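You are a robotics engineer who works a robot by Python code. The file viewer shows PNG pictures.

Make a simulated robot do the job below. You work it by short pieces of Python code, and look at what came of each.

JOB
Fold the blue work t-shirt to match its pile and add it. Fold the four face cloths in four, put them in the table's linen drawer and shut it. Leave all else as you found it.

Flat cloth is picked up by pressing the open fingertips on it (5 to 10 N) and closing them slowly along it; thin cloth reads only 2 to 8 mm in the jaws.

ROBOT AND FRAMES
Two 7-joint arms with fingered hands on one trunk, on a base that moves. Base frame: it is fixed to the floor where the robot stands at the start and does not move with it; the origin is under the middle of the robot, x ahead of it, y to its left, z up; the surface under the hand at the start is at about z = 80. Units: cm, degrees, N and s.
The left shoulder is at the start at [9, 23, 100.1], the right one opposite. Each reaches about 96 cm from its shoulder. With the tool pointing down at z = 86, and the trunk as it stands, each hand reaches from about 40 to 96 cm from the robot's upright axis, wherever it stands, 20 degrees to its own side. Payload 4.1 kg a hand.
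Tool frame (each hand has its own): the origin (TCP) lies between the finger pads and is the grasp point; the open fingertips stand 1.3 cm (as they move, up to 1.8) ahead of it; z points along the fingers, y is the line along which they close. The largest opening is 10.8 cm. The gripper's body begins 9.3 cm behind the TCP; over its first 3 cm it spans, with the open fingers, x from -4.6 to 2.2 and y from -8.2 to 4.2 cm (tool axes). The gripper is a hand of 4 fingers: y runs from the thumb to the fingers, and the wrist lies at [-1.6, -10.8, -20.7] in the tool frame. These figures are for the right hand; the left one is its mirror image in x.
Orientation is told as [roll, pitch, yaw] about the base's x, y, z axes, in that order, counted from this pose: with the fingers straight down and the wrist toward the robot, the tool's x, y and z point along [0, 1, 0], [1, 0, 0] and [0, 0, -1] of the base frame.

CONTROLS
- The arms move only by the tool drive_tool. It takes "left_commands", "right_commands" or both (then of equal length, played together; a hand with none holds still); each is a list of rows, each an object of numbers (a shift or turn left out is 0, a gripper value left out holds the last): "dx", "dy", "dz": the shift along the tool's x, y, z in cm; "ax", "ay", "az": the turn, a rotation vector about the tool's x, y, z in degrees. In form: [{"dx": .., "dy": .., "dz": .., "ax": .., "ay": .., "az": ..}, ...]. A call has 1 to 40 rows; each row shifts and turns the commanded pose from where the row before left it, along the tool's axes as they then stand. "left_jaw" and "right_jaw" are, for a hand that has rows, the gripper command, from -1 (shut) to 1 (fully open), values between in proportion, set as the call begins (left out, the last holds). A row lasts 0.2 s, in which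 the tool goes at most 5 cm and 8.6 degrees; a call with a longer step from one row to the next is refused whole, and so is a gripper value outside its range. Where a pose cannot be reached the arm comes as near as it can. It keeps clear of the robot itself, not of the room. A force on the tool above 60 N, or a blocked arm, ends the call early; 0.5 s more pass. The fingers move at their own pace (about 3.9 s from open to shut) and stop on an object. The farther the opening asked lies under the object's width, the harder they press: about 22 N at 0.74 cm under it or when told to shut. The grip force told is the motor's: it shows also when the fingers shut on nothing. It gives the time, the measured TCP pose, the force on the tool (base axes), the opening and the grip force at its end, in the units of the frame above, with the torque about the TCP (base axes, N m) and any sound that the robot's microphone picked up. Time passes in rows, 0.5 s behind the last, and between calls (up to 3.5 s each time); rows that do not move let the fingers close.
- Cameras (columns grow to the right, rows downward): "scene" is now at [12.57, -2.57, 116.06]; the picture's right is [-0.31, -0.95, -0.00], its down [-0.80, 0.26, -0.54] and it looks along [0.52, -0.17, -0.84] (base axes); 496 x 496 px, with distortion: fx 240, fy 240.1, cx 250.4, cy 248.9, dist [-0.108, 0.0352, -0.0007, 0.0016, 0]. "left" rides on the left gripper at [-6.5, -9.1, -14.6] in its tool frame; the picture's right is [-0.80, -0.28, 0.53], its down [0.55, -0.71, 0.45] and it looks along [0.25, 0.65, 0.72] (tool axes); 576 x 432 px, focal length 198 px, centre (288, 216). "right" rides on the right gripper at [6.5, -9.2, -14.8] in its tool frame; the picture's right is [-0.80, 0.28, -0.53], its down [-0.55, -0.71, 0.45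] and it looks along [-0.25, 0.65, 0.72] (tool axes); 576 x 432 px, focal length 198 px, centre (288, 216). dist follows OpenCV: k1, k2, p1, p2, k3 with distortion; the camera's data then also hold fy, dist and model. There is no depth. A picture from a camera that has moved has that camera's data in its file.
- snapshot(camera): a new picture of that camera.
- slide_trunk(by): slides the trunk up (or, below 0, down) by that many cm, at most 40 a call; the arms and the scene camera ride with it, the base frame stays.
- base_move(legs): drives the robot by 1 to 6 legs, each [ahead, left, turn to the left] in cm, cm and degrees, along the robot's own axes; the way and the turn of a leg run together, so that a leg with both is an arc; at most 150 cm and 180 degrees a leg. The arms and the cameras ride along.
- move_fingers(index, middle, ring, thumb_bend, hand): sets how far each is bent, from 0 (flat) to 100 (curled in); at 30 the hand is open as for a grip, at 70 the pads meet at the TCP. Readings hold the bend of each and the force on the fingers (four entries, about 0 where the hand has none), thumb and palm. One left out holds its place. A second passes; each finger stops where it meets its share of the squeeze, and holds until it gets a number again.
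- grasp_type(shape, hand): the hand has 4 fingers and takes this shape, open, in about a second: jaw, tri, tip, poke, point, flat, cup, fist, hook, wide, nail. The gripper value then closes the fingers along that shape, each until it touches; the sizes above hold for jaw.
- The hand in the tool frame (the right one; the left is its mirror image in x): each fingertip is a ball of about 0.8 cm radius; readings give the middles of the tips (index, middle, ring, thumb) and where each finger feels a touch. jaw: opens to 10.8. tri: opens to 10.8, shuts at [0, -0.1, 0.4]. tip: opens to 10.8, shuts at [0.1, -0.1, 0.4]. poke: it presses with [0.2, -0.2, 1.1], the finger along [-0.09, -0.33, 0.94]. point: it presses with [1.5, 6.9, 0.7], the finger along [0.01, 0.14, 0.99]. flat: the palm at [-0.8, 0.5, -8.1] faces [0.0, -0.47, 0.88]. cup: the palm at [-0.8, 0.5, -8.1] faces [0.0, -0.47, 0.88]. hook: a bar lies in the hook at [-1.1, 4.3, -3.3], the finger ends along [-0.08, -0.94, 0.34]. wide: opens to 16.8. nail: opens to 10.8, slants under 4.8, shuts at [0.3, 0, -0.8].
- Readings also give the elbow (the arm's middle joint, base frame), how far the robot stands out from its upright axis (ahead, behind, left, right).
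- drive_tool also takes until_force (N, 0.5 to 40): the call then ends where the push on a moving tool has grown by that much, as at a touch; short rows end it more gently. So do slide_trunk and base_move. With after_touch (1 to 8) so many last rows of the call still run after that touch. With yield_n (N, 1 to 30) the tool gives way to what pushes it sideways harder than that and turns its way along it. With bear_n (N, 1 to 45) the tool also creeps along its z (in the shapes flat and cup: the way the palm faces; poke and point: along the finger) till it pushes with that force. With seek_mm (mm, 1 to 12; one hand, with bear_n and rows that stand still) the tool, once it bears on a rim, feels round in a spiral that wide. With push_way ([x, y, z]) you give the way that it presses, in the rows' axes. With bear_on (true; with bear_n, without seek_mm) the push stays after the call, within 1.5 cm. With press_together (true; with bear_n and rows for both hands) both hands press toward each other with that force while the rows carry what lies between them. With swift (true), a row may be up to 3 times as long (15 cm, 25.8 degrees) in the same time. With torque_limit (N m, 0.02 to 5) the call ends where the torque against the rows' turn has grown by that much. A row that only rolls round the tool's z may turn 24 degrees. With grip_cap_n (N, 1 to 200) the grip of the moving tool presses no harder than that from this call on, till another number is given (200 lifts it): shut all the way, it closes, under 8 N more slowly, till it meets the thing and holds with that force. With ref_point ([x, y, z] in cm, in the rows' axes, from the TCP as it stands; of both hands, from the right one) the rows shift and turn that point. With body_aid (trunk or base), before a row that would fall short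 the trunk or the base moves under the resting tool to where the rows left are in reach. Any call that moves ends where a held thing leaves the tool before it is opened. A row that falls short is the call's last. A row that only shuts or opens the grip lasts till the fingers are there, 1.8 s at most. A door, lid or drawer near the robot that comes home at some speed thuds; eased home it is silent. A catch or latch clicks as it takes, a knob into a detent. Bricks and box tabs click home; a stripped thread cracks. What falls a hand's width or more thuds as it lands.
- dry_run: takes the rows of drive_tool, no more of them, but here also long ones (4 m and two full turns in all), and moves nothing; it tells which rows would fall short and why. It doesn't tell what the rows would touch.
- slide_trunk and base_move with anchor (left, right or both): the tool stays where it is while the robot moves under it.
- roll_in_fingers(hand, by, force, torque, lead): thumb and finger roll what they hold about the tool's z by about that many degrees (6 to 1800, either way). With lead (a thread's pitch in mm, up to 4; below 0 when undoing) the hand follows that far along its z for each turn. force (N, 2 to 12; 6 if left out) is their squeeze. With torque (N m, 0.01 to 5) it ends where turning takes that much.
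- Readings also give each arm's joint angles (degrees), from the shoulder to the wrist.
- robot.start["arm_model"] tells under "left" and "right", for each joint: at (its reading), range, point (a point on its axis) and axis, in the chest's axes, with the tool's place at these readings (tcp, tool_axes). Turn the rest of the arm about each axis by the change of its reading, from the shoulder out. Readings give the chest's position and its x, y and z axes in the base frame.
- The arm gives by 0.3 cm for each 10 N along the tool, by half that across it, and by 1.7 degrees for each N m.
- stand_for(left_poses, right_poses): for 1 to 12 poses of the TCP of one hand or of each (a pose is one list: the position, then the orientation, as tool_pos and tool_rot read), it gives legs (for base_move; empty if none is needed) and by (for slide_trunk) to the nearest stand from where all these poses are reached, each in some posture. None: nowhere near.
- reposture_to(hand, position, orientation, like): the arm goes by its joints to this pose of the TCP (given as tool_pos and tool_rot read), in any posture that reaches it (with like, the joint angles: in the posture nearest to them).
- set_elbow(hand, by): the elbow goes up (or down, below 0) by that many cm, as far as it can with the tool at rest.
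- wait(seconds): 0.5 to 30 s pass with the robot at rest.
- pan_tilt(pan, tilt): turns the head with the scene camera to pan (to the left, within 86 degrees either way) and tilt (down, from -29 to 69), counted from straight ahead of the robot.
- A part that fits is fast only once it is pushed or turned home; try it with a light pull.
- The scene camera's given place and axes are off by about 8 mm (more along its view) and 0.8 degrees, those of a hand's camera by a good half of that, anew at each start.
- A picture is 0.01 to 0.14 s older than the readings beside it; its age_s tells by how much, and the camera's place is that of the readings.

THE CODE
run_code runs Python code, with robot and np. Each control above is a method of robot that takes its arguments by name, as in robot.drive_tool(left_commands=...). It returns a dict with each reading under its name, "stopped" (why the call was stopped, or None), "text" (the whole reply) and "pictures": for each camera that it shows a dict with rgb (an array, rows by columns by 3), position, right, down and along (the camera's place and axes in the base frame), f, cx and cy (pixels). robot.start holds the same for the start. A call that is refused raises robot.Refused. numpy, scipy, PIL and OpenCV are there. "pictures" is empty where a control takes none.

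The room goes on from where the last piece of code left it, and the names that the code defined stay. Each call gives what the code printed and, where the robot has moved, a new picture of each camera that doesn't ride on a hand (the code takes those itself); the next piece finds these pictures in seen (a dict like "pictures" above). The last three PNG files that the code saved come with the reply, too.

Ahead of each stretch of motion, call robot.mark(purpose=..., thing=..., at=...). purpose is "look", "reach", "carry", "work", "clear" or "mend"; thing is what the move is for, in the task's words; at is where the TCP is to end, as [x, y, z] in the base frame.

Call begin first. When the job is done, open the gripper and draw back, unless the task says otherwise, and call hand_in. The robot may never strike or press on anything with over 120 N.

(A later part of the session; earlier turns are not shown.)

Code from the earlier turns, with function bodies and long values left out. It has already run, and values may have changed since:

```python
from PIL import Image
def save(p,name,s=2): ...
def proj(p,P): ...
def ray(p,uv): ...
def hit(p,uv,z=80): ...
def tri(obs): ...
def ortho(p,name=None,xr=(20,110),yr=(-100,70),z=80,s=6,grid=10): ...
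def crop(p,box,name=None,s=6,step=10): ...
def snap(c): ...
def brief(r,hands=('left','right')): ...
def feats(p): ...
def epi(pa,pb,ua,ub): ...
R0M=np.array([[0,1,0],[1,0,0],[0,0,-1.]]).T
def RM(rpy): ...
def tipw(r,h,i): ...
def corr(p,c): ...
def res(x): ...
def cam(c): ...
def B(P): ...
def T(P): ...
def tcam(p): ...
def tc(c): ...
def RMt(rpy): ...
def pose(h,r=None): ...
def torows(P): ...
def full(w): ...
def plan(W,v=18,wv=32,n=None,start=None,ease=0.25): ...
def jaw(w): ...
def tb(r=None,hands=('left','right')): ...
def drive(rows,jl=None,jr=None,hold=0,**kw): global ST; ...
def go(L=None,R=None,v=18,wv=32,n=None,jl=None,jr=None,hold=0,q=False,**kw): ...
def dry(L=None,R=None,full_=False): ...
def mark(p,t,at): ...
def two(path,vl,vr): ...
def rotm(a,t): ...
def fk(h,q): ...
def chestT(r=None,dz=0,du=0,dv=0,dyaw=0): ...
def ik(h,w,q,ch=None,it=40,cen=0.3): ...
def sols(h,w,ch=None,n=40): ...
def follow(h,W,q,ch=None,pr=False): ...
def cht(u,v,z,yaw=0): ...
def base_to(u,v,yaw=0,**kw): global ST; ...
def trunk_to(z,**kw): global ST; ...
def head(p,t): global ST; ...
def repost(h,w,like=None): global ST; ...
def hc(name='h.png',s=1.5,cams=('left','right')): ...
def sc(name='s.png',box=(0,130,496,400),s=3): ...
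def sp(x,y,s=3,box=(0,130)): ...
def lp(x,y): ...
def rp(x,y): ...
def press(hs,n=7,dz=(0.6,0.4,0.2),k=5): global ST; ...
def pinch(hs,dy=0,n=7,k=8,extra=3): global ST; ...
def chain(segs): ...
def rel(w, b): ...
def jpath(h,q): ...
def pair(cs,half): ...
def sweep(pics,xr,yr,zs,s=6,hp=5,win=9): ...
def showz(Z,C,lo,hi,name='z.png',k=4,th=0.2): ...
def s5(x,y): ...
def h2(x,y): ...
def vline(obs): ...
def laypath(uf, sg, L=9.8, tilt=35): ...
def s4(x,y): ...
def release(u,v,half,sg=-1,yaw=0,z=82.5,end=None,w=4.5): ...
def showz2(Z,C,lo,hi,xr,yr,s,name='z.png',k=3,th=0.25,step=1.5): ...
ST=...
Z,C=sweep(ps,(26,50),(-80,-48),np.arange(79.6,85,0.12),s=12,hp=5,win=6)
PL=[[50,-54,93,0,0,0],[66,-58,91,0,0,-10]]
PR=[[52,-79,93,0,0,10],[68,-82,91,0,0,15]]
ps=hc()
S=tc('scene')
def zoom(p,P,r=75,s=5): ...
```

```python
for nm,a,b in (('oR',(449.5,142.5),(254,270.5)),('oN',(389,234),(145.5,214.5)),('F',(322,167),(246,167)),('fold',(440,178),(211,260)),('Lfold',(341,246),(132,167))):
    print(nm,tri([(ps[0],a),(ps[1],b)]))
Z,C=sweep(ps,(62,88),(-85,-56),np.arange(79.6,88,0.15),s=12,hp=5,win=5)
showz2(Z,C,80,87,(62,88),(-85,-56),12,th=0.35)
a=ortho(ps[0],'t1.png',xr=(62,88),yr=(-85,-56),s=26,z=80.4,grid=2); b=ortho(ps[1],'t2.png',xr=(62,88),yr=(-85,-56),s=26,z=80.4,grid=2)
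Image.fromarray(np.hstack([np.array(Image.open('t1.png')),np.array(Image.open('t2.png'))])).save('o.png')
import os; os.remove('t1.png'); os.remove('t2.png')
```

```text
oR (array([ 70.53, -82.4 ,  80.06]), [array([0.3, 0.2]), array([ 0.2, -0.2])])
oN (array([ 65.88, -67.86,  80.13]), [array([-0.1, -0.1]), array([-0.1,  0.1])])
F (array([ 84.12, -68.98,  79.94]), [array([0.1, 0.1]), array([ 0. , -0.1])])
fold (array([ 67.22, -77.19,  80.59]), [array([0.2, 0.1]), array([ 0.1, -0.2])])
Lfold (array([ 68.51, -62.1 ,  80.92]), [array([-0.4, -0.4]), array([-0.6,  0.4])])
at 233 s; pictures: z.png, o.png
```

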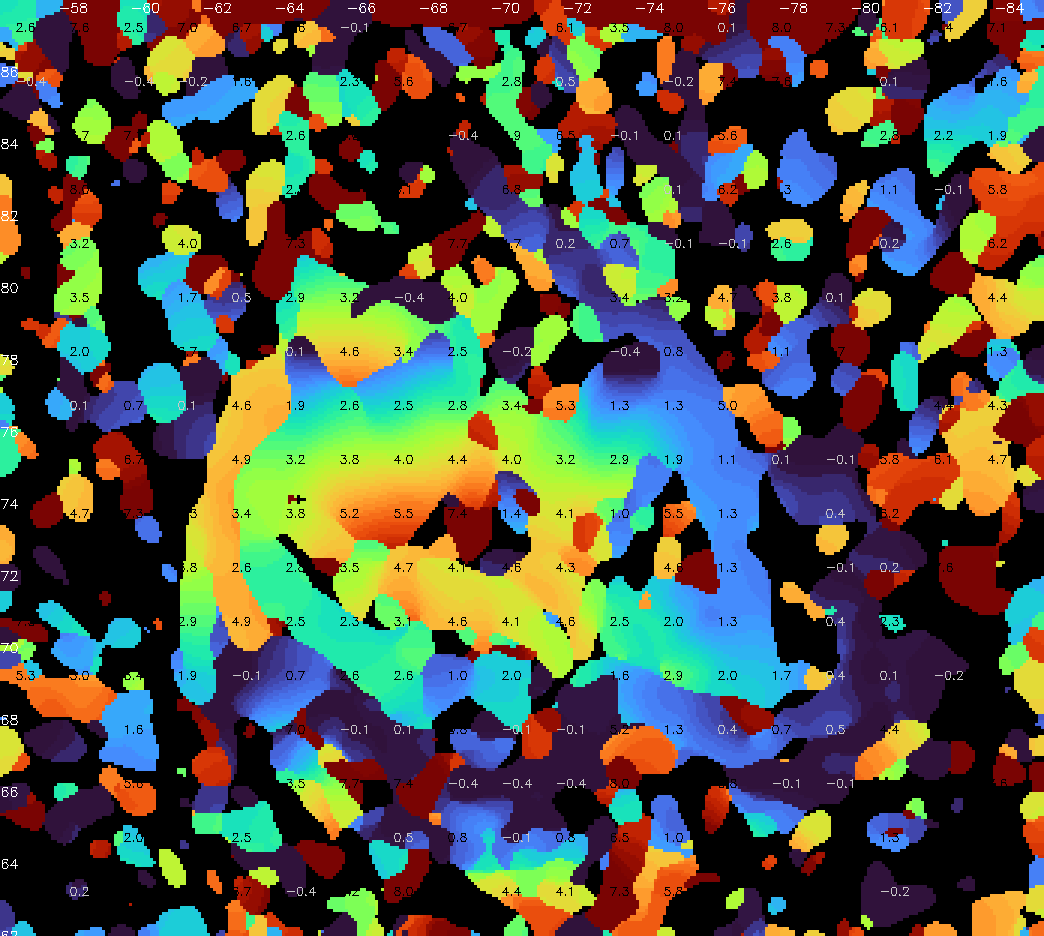

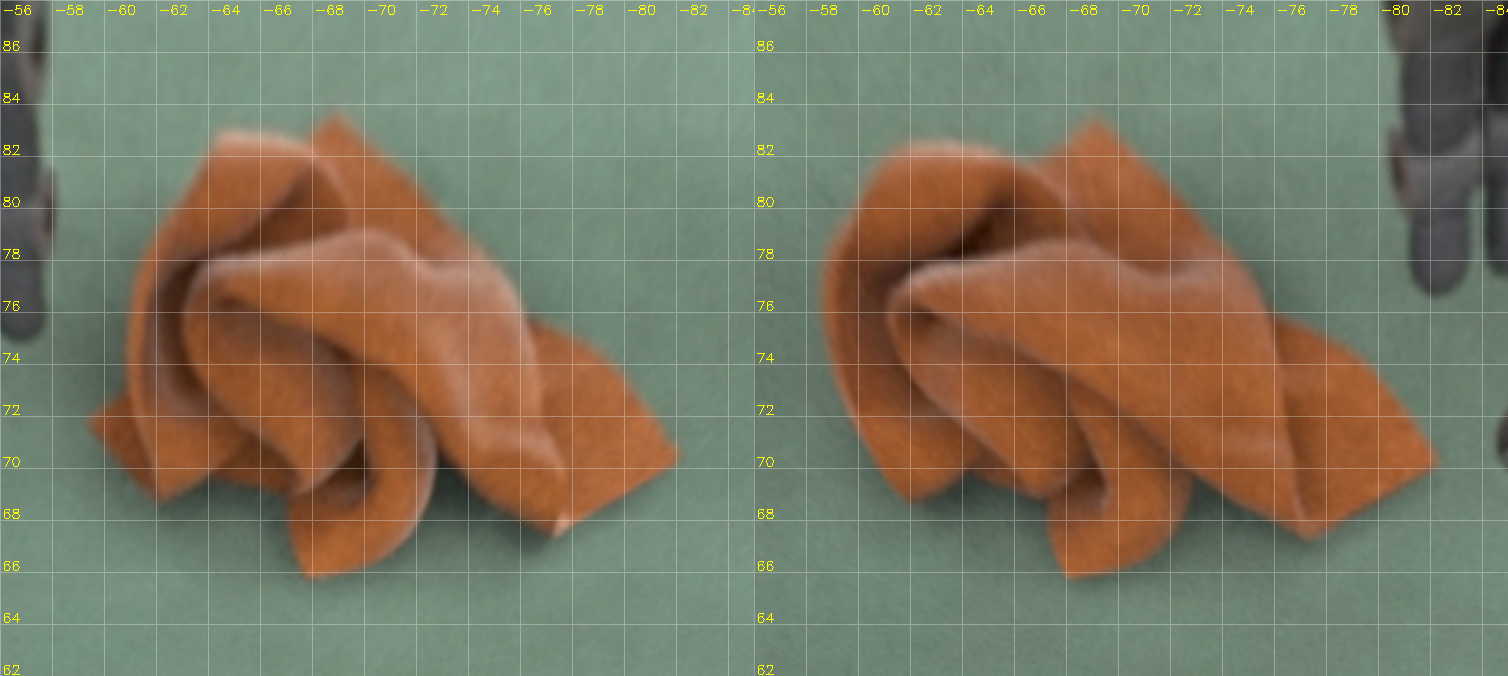

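```python
mark('reach','orange face cloth',[70.9,-80.1,81.5])
base_to(-3,-64,0,anchor='both'); trunk_to(117,anchor='both'); tb()
PL=[[62,-48,94,0,0,-15],[58,-36,96,0,0,-20]]; PR=[[70.4,-81,87,0,-1.5,62],[70.9,-80.1,82.9,0,-1.5,76]]
r=dry(PL+[PL[-1]]*2,PR+[[70,-70,105,0,0,60],[68,-56,120,0,0,50]])
```

```text
leg [8.6 5.3 0.1] base(table) [ -3.  -64.1] -0.1 None
t 236.8 stopped: None base [3.78, -64.08, 6.0] chest 117.19
  left [66.1, -58.0, 91.2, 0.0, 0.0, -9.7] F [0.7, -0.1, -1.7] open 3.0 grip 0.0 ff [0.0, 0.0, 0.1, 0.0, 0.1, 0.1] q [62, 38, -62, 106, 38, -80, 67] elb [39.0, -25.0, 106.0]
  right [68.1, -82.0, 91.2, 0.2, -0.3, 14.9] F [-1.2, 0.3, -0.6] open 2.9 grip 0.1 ff [0.0, 0.1, 0.0, 0.0, 0.0, 0.0] q [67, 57, -73, 108, 49, -59, 61] elb [35.0, -112.0, 114.0]
every row is in reach
left fingertips at the last pose, as now bent (base frame): [[63.5, -30.9, 95.5], [63.9, -29.2, 95.5], [64.3, -27.5, 95.9], [59.2, -28.9, 95.6]]
right fingertips at the last pose, as now bent (base frame): [[74.0, -46.1, 119.5], [75.6, -47.1, 119.5], [77.1, -48.0, 119.8], [72.4, -50.4, 119.6]]
at 237 s; pictures: scene
```

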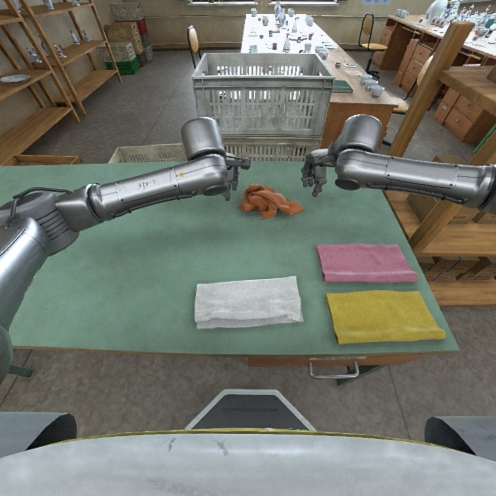

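```python
PL=[[61,-48,94,0,0,-12],[55,-36,96,0,0,-15]]
go(L=PL,R=PR,v=14,jr=2.4,q=True); press(['right']); tb(hands=['right'])
mark('work','orange face cloth',[68,-58,119])
pinch(['right'],k=5,extra=3); tb(hands=['right'])
pr=tc('right'); save(pr,'r.png')
go(R=[[70.9,-80,85,0,0,76],[70.5,-73,101,0,0,62],[67,-59,119,0,0,50]],v=12)
ps=hc(); S=sc(box=(130,50,400,300),s=4)
```

```text
t 242.6 stopped: None base [3.78, -64.08, 6.0] chest 117.02
  right [70.9, -80.0, 81.4, -0.2, -1.6, 75.9] F [-0.8, 0.7, 7.8] open 2.48 grip 0.1 ff [0.0, 0.0, 0.0, 0.0, 0.0, 0.0] q [66, 44, -68, 72, 107, -52, -47] elb [39.0, -106.0, 110.0]
  ! right joints allow a turn about the tool's z of: [190.0, -40.0]
t 246.3 stopped: None base [3.78, -64.08, 6.0] chest 117.01
  right [71.0, -80.1, 81.4, -0.2, -1.5, 75.8] F [1.3, -0.4, 6.5] open 0.0 grip 21.7 ff [0.0, 0.1, 0.0, 0.0, 0.0, 0.0] q [66, 44, -68, 72, 106, -52, -47] elb [39.0, -106.0, 110.0]
  ! right joints allow a turn about the tool's z of: [190.0, -40.0]
t 251.3 stopped: None base [3.78, -64.08, 6.0] chest 116.94
  right [67.0, -59.0, 118.5, 0.2, 0.2, 50.4] F [0.1, -0.2, 0.4] open 0.0 grip 2.6 ff [0.1, 0.0, 0.0, 0.1, 0.0, 0.0] q [104, 40, -71, 86, 96, -64, 22] elb [41.0, -96.0, 132.0]
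  ! right joints allow a turn about the tool's z of: [130.0, -60.0]
at 251 s; pictures: scene, r.png, h.png, s.png
```

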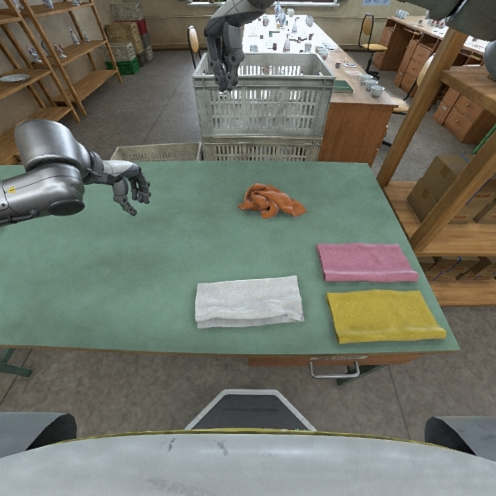

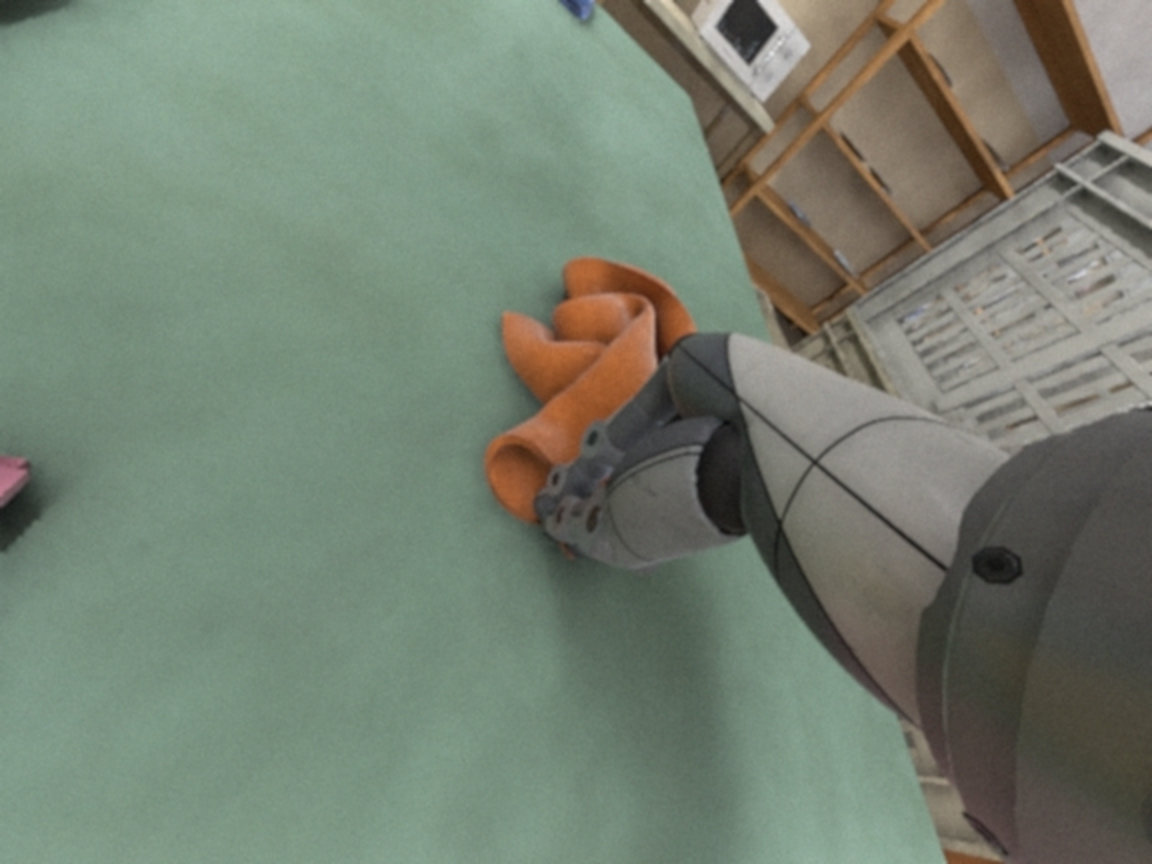

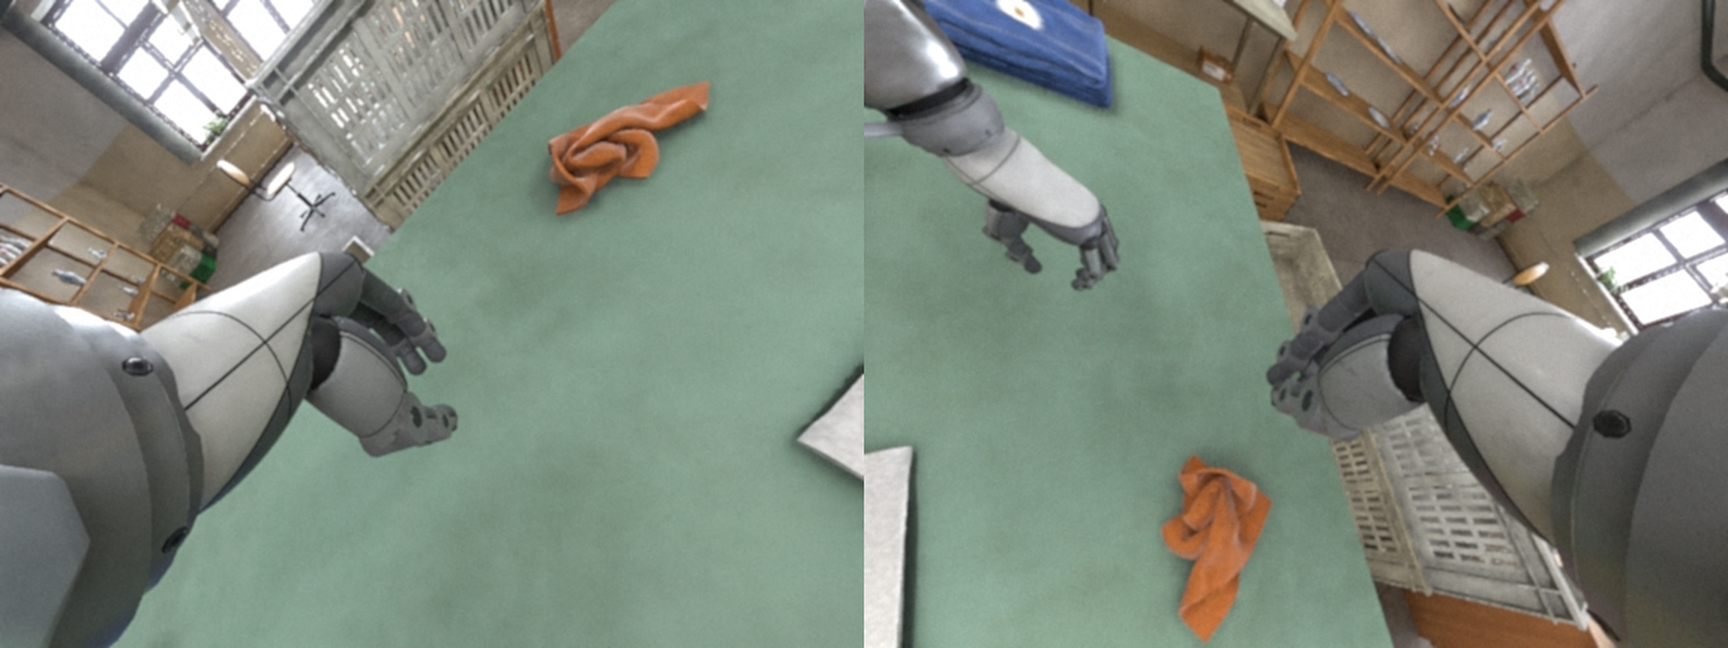

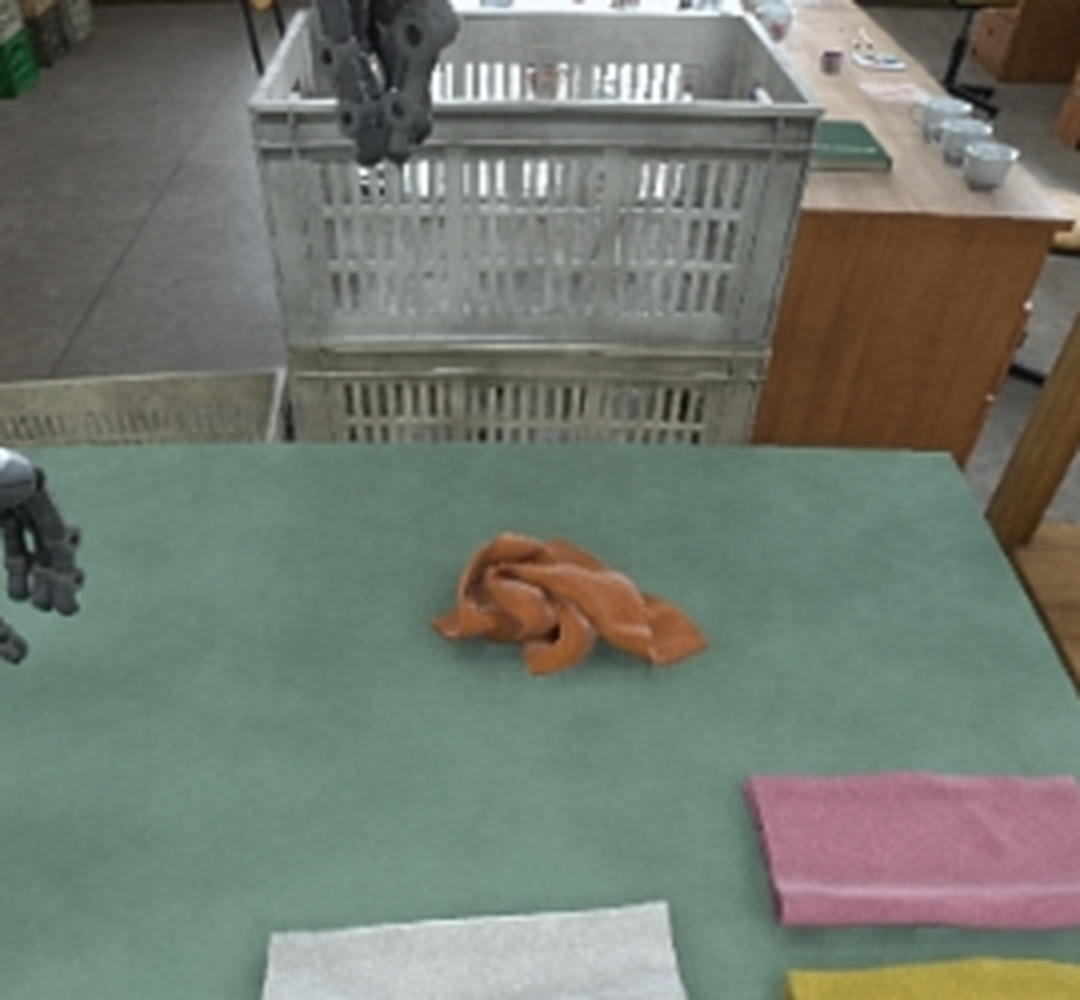

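```python
mark('mend','orange face cloth',[71.5,-80,88])
go(R=[[69,-72,104,0,0,48],[70.5,-82,90,0,-1.5,42]],v=18,jr=3.8)
pr=tc('right'); S=tc('scene')
ortho(pr,'o.png',xr=(62,88),yr=(-86,-56),s=30,z=80.4,grid=2)
```

```text
t 254.9 stopped: None base [3.78, -64.08, 6.0] chest 116.94
  right [70.4, -82.0, 90.0, 0.0, -1.4, 41.8] F [-1.2, -0.6, -0.4] open 4.01 grip 0.0 ff [0.0, 0.0, 0.0, 0.1, 0.1, 0.0] q [73, 58, -79, 97, 75, -40, 20] elb [36.0, -112.0, 117.0]
  ! right joints allow a turn about the tool's z of: [180.0, -90.0]
at 255 s; pictures: scene, o.png
```

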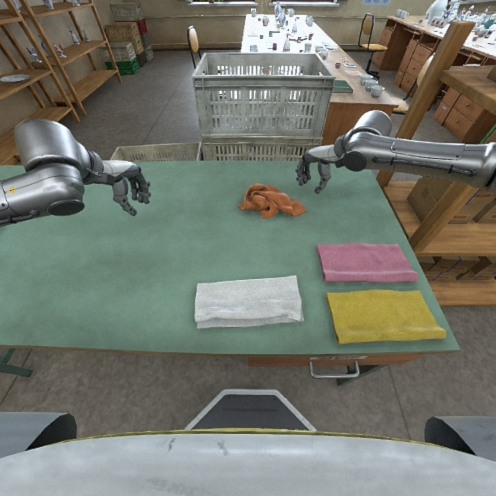

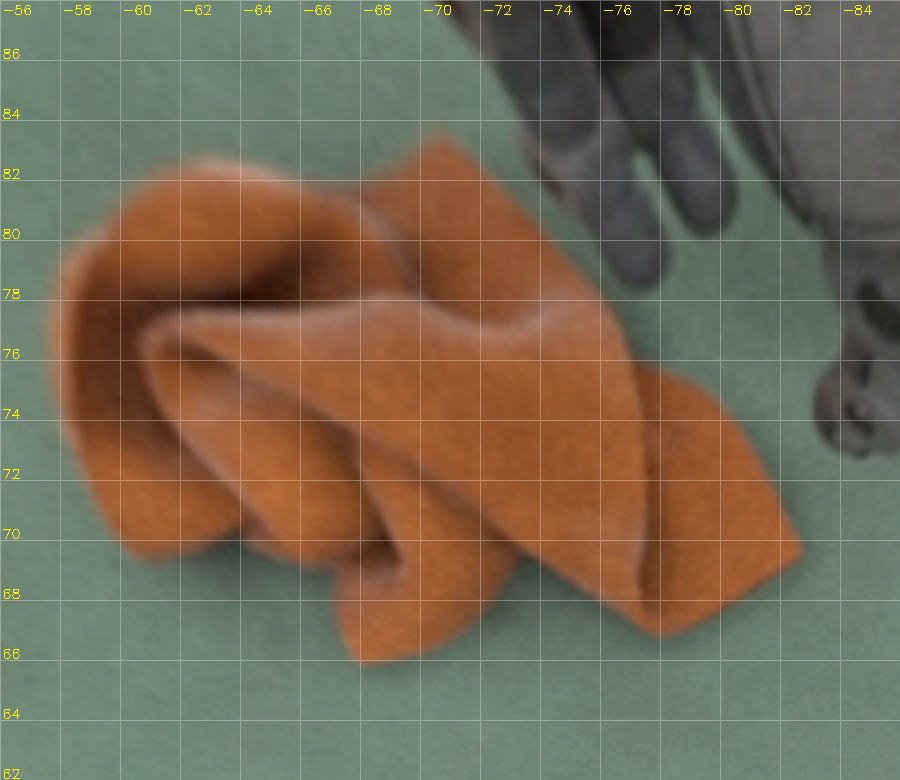

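```python
mark('mend','orange face cloth',[71.4,-79.9,81.5])
go(R=[[71.2,-80.3,85.5,0,-1.5,20],[71.4,-79.9,82.9,0,-1.5,12]],v=12,jr=3.5,q=True); press(['right'],n=8); tb(hands=['right'])
pinch(['right'],n=8,k=6,extra=3); tb(hands=['right'])
mark('work','orange face cloth',[68,-58,119])
go(R=[[71.4,-79.9,85,0,0,12],[71,-77,93,0,0,8]],v=10)
ps=hc()
```

```text
t 258.3 stopped: None base [3.78, -64.08, 6.0] chest 116.98
  right [71.5, -79.8, 81.5, -0.2, -1.5, 12.0] F [-1.4, -1.2, 8.2] open 3.48 grip 0.0 ff [0.0, 0.0, 0.1, 0.0, 0.0, 0.0] q [63, 47, -78, 94, 38, -52, 66] elb [37.0, -108.0, 108.0]
  ! right joints allow a turn about the tool's z of: [130.0, -30.0]
t 262.0 stopped: None base [3.78, -64.08, 6.0] chest 116.98
  right [71.5, -79.8, 81.5, -0.2, -1.8, 12.2] F [0.3, -0.4, 7.9] open 0.0 grip 21.2 ff [0.1, 0.1, 0.1, 0.0, 0.0, 0.0] q [63, 47, -78, 94, 38, -52, 66] elb [37.0, -108.0, 108.0]
  ! right joints allow a turn about the tool's z of: [130.0, -30.0]
t 264.1 stopped: None base [3.78, -64.08, 6.0] chest 116.9
  right [71.0, -77.1, 92.5, 0.2, 0.3, 7.9] F [0.5, -2.4, 0.1] open 0.0 grip 22.2 ff [0.0, 0.1, 0.1, 0.0, 0.0, 0.1] q [73, 49, -75, 101, 49, -65, 68] elb [39.0, -107.0, 115.0]
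  ! right joints allow a turn about the tool's z of: [130.0, -110.0]
at 264 s; pictures: scene, h.png
```

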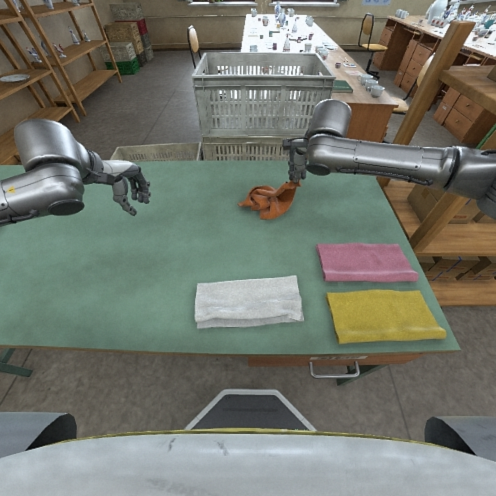

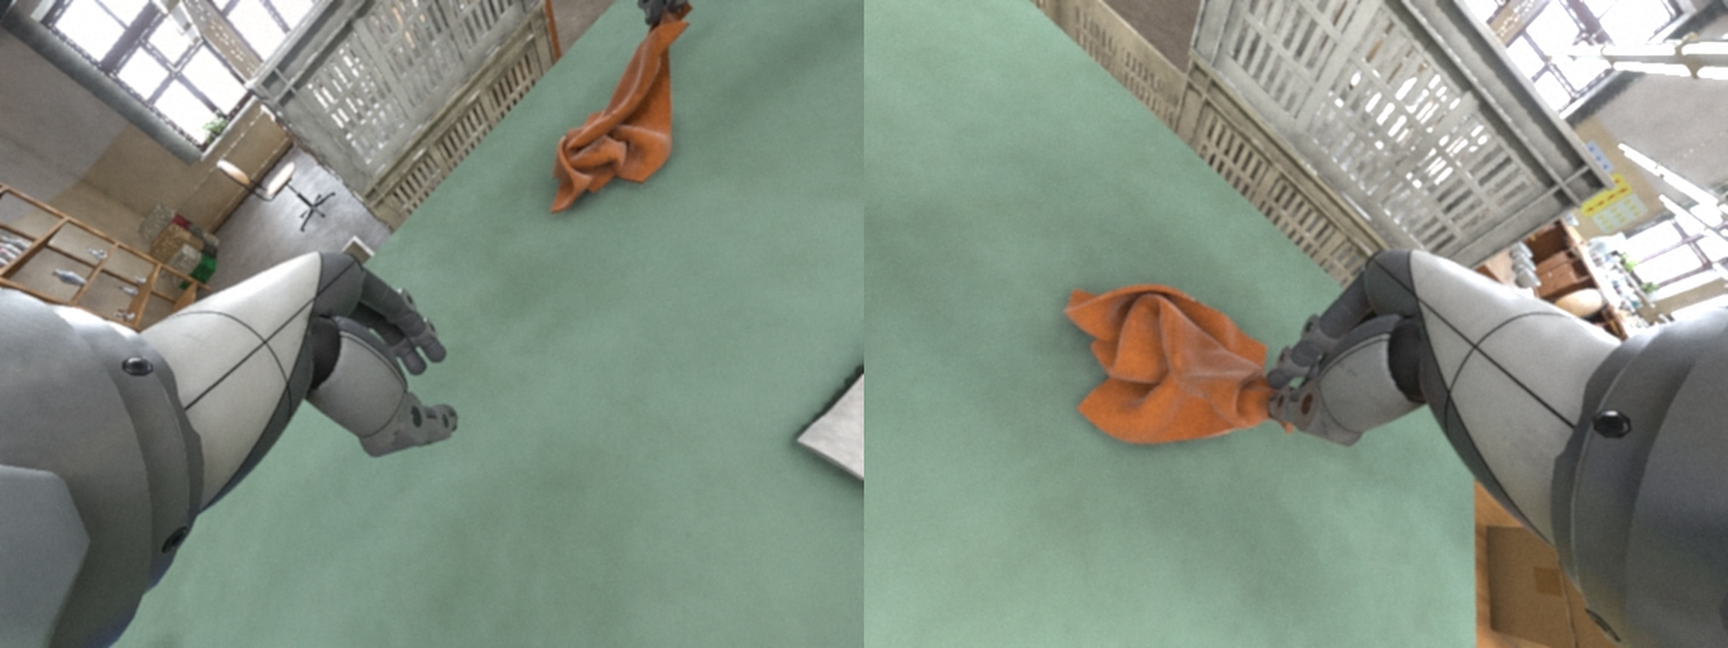

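```python
go(R=[[70,-68,105,0,0,8],[68,-58,117,0,0,8]],v=13)
ps=hc(); S=sc(box=(130,50,400,300),s=4)
```

```text
t 268.4 stopped: None base [3.78, -64.08, 6.0] chest 116.96
  right [67.9, -58.2, 117.0, 0.2, -0.2, 8.0] F [0.8, -0.1, -0.9] open 0.0 grip 21.4 ff [0.0, 0.0, 0.1, 0.0, 0.0, 0.0] q [100, 32, -67, 90, 68, -86, 71] elb [43.0, -92.0, 129.0]
  ! right joints allow a turn about the tool's z of: [80.0, -100.0]
at 271 s; pictures: scene, h.png, s.png
```

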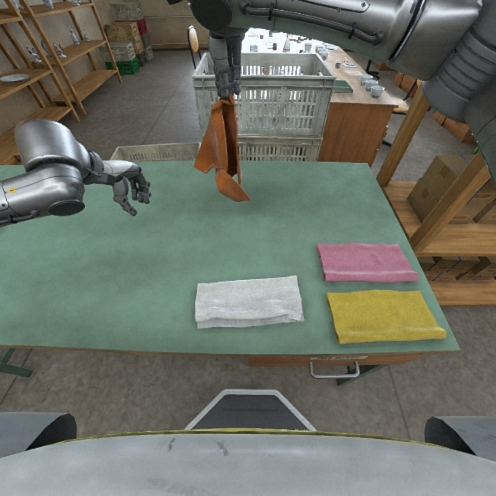

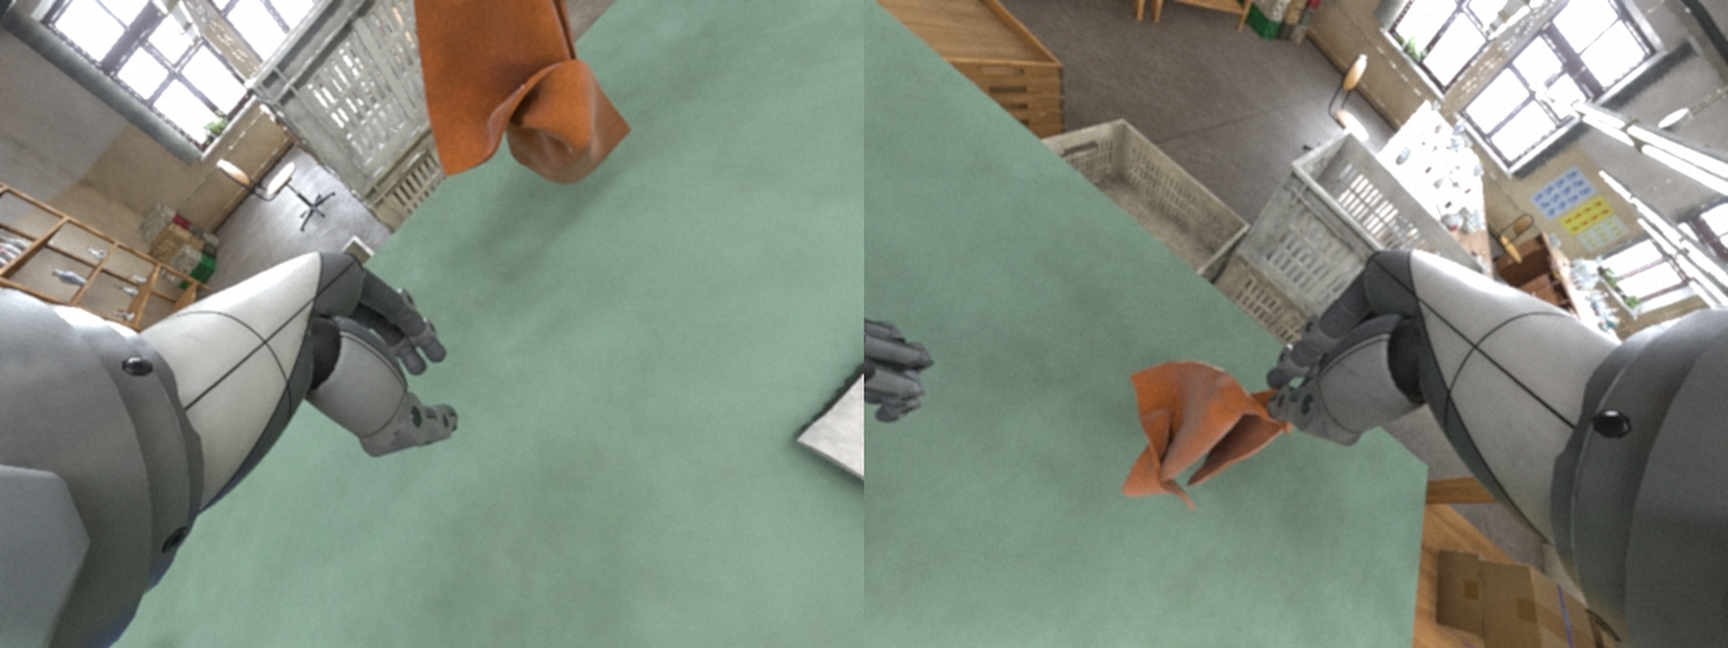

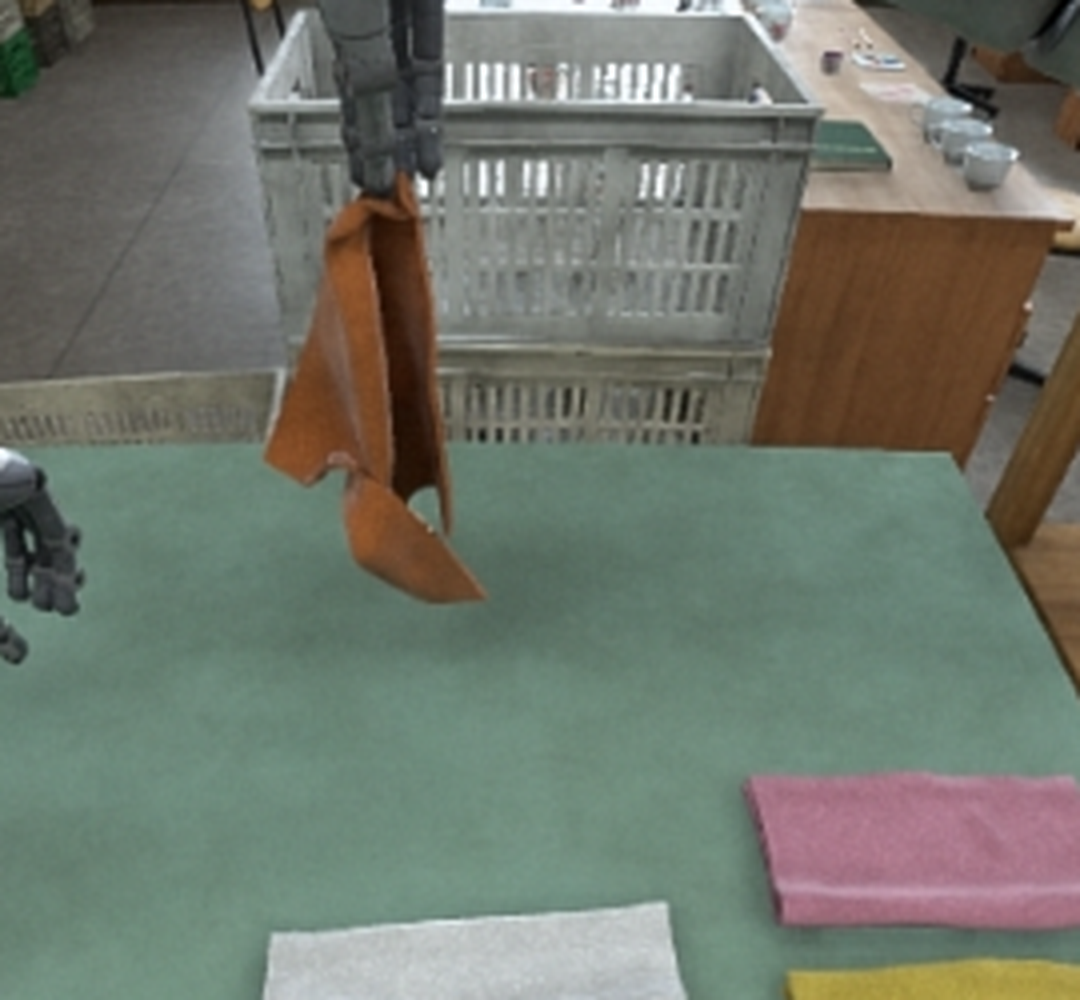

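```python
def s4b(x,y): return sp(x,y,4,(130,50))
Fp=tri([(ps[0],lp(447,176)),(ps[1],rp(1130,377)),(S,s4b(265,461))]); print('F',Fp)
print('bottom',tri([(ps[0],lp(631,130)),(ps[1],rp(1194,510)),(S,s4b(488,599))]))
print('other',tri([(ps[1],rp(1190,486)),(S,s4b(448,540))]), tri([(ps[1],rp(1122,492)),(S,s4b(355,560))]))
def curve3(pa,pts,pb,poly):
    poly=np.array(poly,float); out=[]
    for uv in pts:
        d=ray(pa,uv)[0]; ts=np.arange(10,90,0.05); X=pa['position']+ts[:,None]*d; w=proj(pb,X)
        dist=np.full(len(ts),1e9)
        for a,b in zip(poly[:-1],poly[1:]):
            f=np.clip(((w-a)@(b-a))/((b-a)@(b-a)),0,1); dist=np.fmin(dist,np.linalg.norm(w-(a+f[:,None]*(b-a)),axis=1))
        i=np.nanargmin(dist); out.append((np.round(X[i],1).tolist(),round(dist[i],1)))
    return out
print('upper edge',curve3(ps[0],[lp(434,135),lp(425,90),lp(419,40)],S,[s4b(265,461),s4b(290,385),s4b(315,305),s4b(330,235)]))
print('lower edge',curve3(ps[0],[lp(470,171),lp(490,159)],S,[s4b(265,461),s4b(305,487),s4b(325,470)]))
Image.fromarray(np.hstack([zoom(ps[0],Fp[0],r=90,s=4),zoom(ps[1],Fp[0],r=90,s=4)])).save('c1.png')
```

```text
F (array([ 69.2 , -48.42,  97.58]), [array([-0. , -1.1]), array([ 1. , -0.1]), array([-0.6,  0.6])])
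bottom (array([ 63.94, -63.95,  89.82]), [array([ 2.4, -0.1]), array([ 1.4, -1. ]), array([-0.9, -0.1])])
other (array([ 64.77, -61.17,  94.25]), [array([1.6, 0.5]), array([-0.9,  0.3])]) (array([ 60.89, -55.42,  95.67]), [array([0.6, 0.2]), array([-0.3,  0.1])])
upper edge [([70.8, -49.8, 100.2], np.float64(0.0)), ([71.1, -51.1, 103.0], np.float64(0.0)), ([70.6, -52.2, 105.8], np.float64(0.0))]
lower edge [([69.4, -50.5, 96.0], np.float64(0.0)), ([67.0, -51.6, 96.8], np.float64(0.8))]
at 271 s; pictures: c1.png
```

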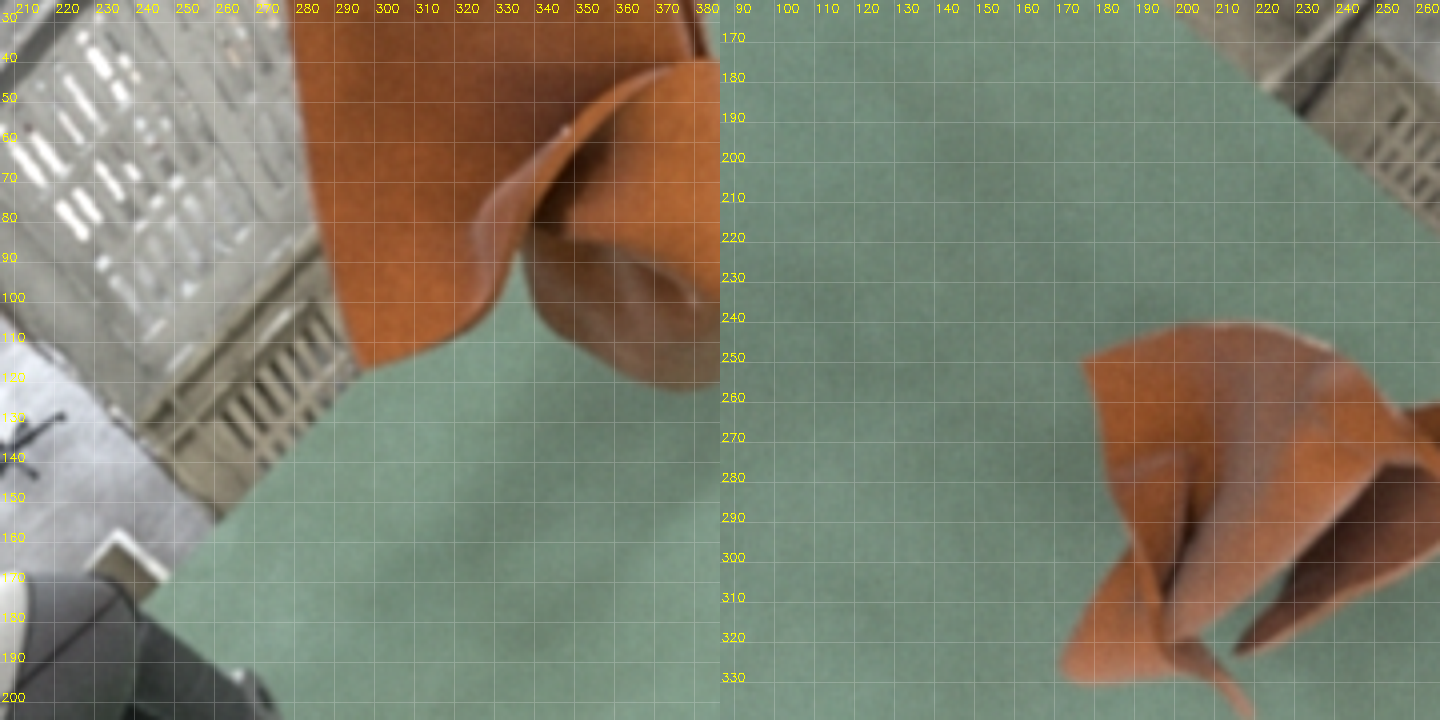

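```python
print(ST['text'][:1500])
print(pose('left'),pose('right'),tb())
ps=hc()
S=sc()
```

```text
time_s: 268.4
left_tool_pos: [58.47, -29.83, 95.84]
left_tool_rot: [-0.2, -0.1, -8.7]
left_contact_force: [0.2, 0.8, -0.2]
left_torque: [0.15, 0.15, -0.12]
left_opening: 3.0
left_grasp_force: 0.0
left_shape: jaw
left_bend: [59.0, 59.0, 59.0, 59.0]
left_finger forces: [0.0, 0.1, 0.0, 0.0, 0.0, 0.0]
left_fingertips: [[-0.78, 2.28, 0.41], [1.0, 2.27, 0.43], [2.68, 2.27, 0.01], [0.19, -2.39, 0.21]]
left_joint angles: [44.2, 76.3, -46.3, 132.6, 53.3, -67.1, 54.9]
left_elbow: [22.4, -3.6, 113.6]
right_tool_pos: [73.72, -50.62, 116.99]
right_tool_rot: [0.2, -0.2, 14.1]
right_contact_force: [0.8, 0.0, -0.9]
right_torque: [0.24, 0.06, 0.19]
right_opening: 0.0
right_grasp_force: 21.4
right_shape: jaw
right_bend: [69.0, 71.0, 72.0, 69.0]
right_finger forces: [0.0, 0.0, 0.1, 0.0, 0.0, 0.0]
right_fingertips: [[0.86, 0.42, 0.42], [-1.24, 0.06, 0.4], [-2.72, 0.04, 0.01], [0.1, -1.08, 0.36]]
right_joint angles: [99.8, 32.1, -67.1, 89.9, 68.1, -85.8, 71.1]
right_elbow: [52.6, -86.6, 128.8]
right joints allow a turn about the tool's z of: [80.0, -100.0]
trunk travel left (down, up): [-67.7, 26.3]
robot x, y, heading: [3.78, -64.08, 6.0]
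stands out: [76.0, 29.0, 65.0, 34.0]
chest position: [4.23, -63.94, 116.96]
chest axes: [[0.9941, 0.1085, -0.0043], [-0.1085, 0.9941, -0.0014], [0.0041, 0.0019, 1.0]]
head pan, tilt: [0.0, 52.0]
t 268.4 stopped: None base [3.78, -64.08, 6.0] chest 116.96
  left [55.0, -35.9, 95.8, -0.2, -0.1, -14.8] F [0.3, 0.8, -0.2] open 3.0 grip 0.0 ff [0.0, 0.1, 0.0, 0.0, 0.0, 0.0] q [44, 76, -46, 133, 53, -67, 55] elb [22.0, -6.0, 114.0]
  right [67.9, -58.2, 117.0, 0.2, -0.2, 8.0] F [0.8, -0.1, -0.9] open 0.0 grip 21.4 ff [0.0, 0.0, 0.1, 0.0, 0.0, 0.0] q [100, 32, -67, 90, 68, -86, 71] elb [43.0, -92.0, 129.0]
  ! right joints allow a turn about the tool's z of: [80.0, -100.0]
[ 54.96908235 -35.87436112  95.84        -0.2         -0.1
 -14.8       ] [ 67.92350595 -58.16717407 116.99         0.2         -0.2
   8.        ] None
at 273 s; pictures: h.png, s.png
```

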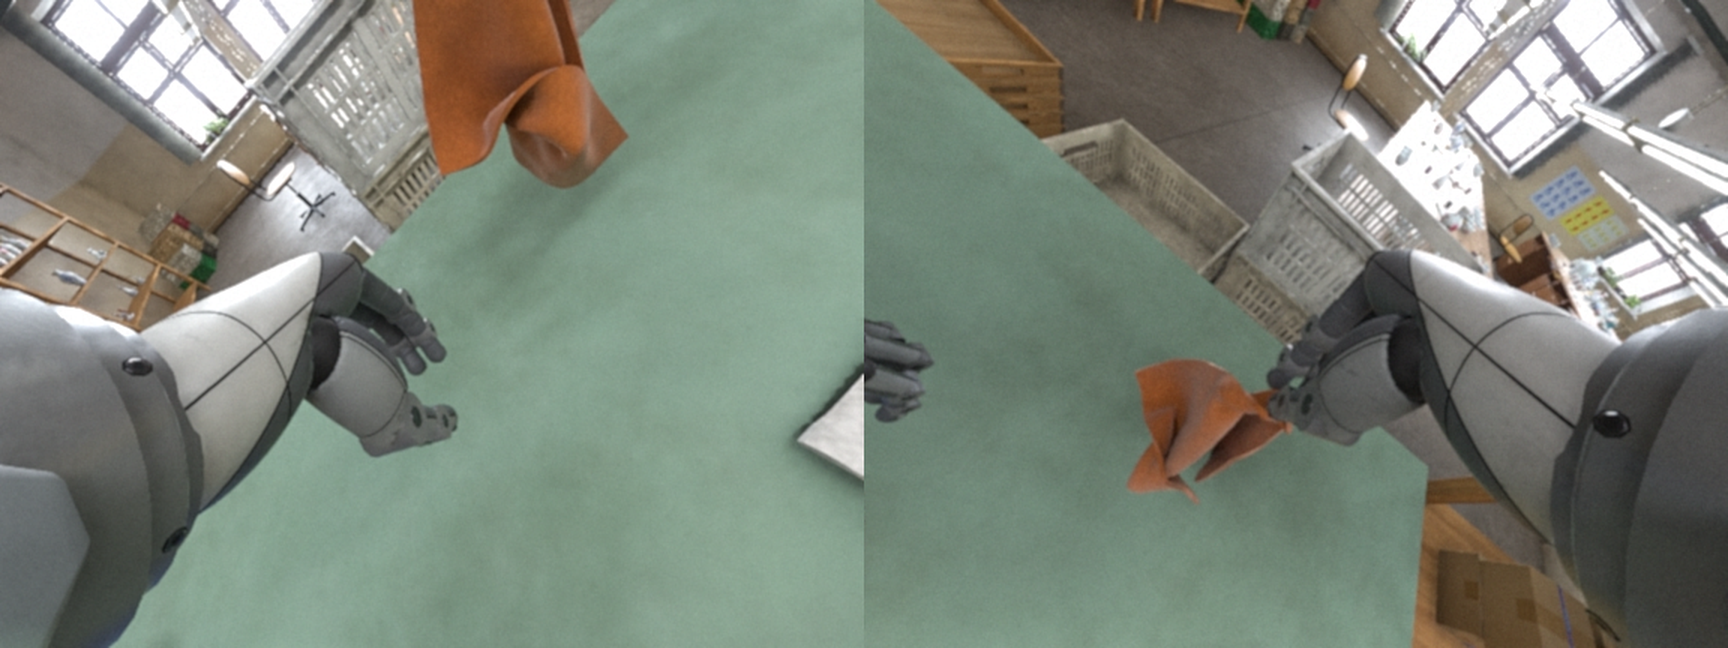

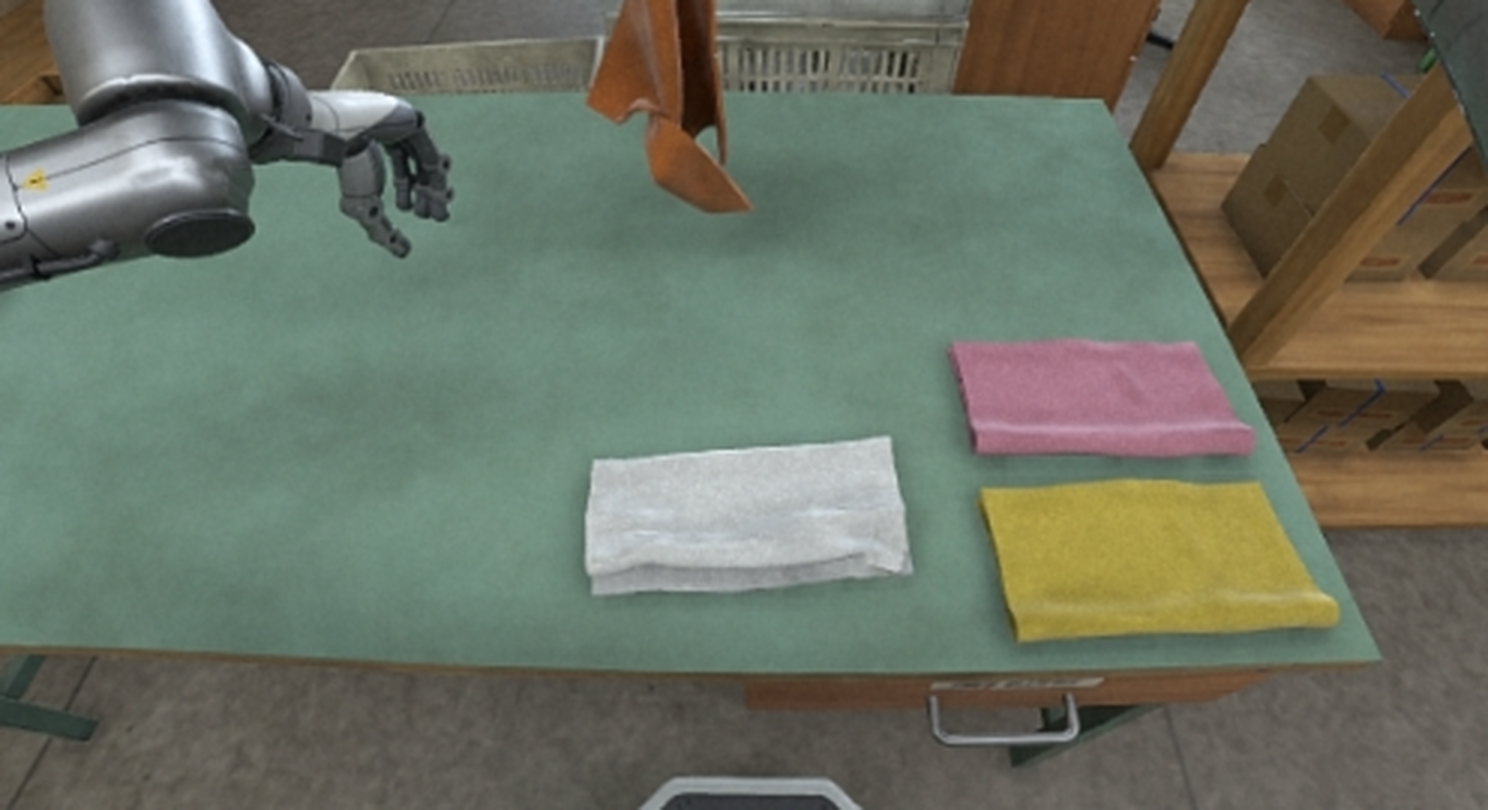

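```python
print(R0M)
F=[69.2,-48.4,97.6]
a=[zoom(ps[0],[68,-53,98],r=75,s=4),zoom(ps[1],[68,-53,98],r=75,s=4),zoom(S,[68,-53,98],r=50,s=6)]
Image.fromarray(np.hstack(a)).save('z.png')
for p in (ps[0],ps[1],S): print(proj(p,np.array(F)), p['position'])
```

```text
[[ 0.  1.  0.]
 [ 1.  0.  0.]
 [ 0.  0. -1.]]
[297.24033    115.84335247] [ 43.89132433 -40.01415645 111.55873783]
[177.76398957 250.60580135] [ 57.94998637 -53.13434821 132.11643213]
[195.01996208 165.27680546] [ 10.85104538 -64.05180914 135.408595  ]
at 273 s; pictures: z.png
```

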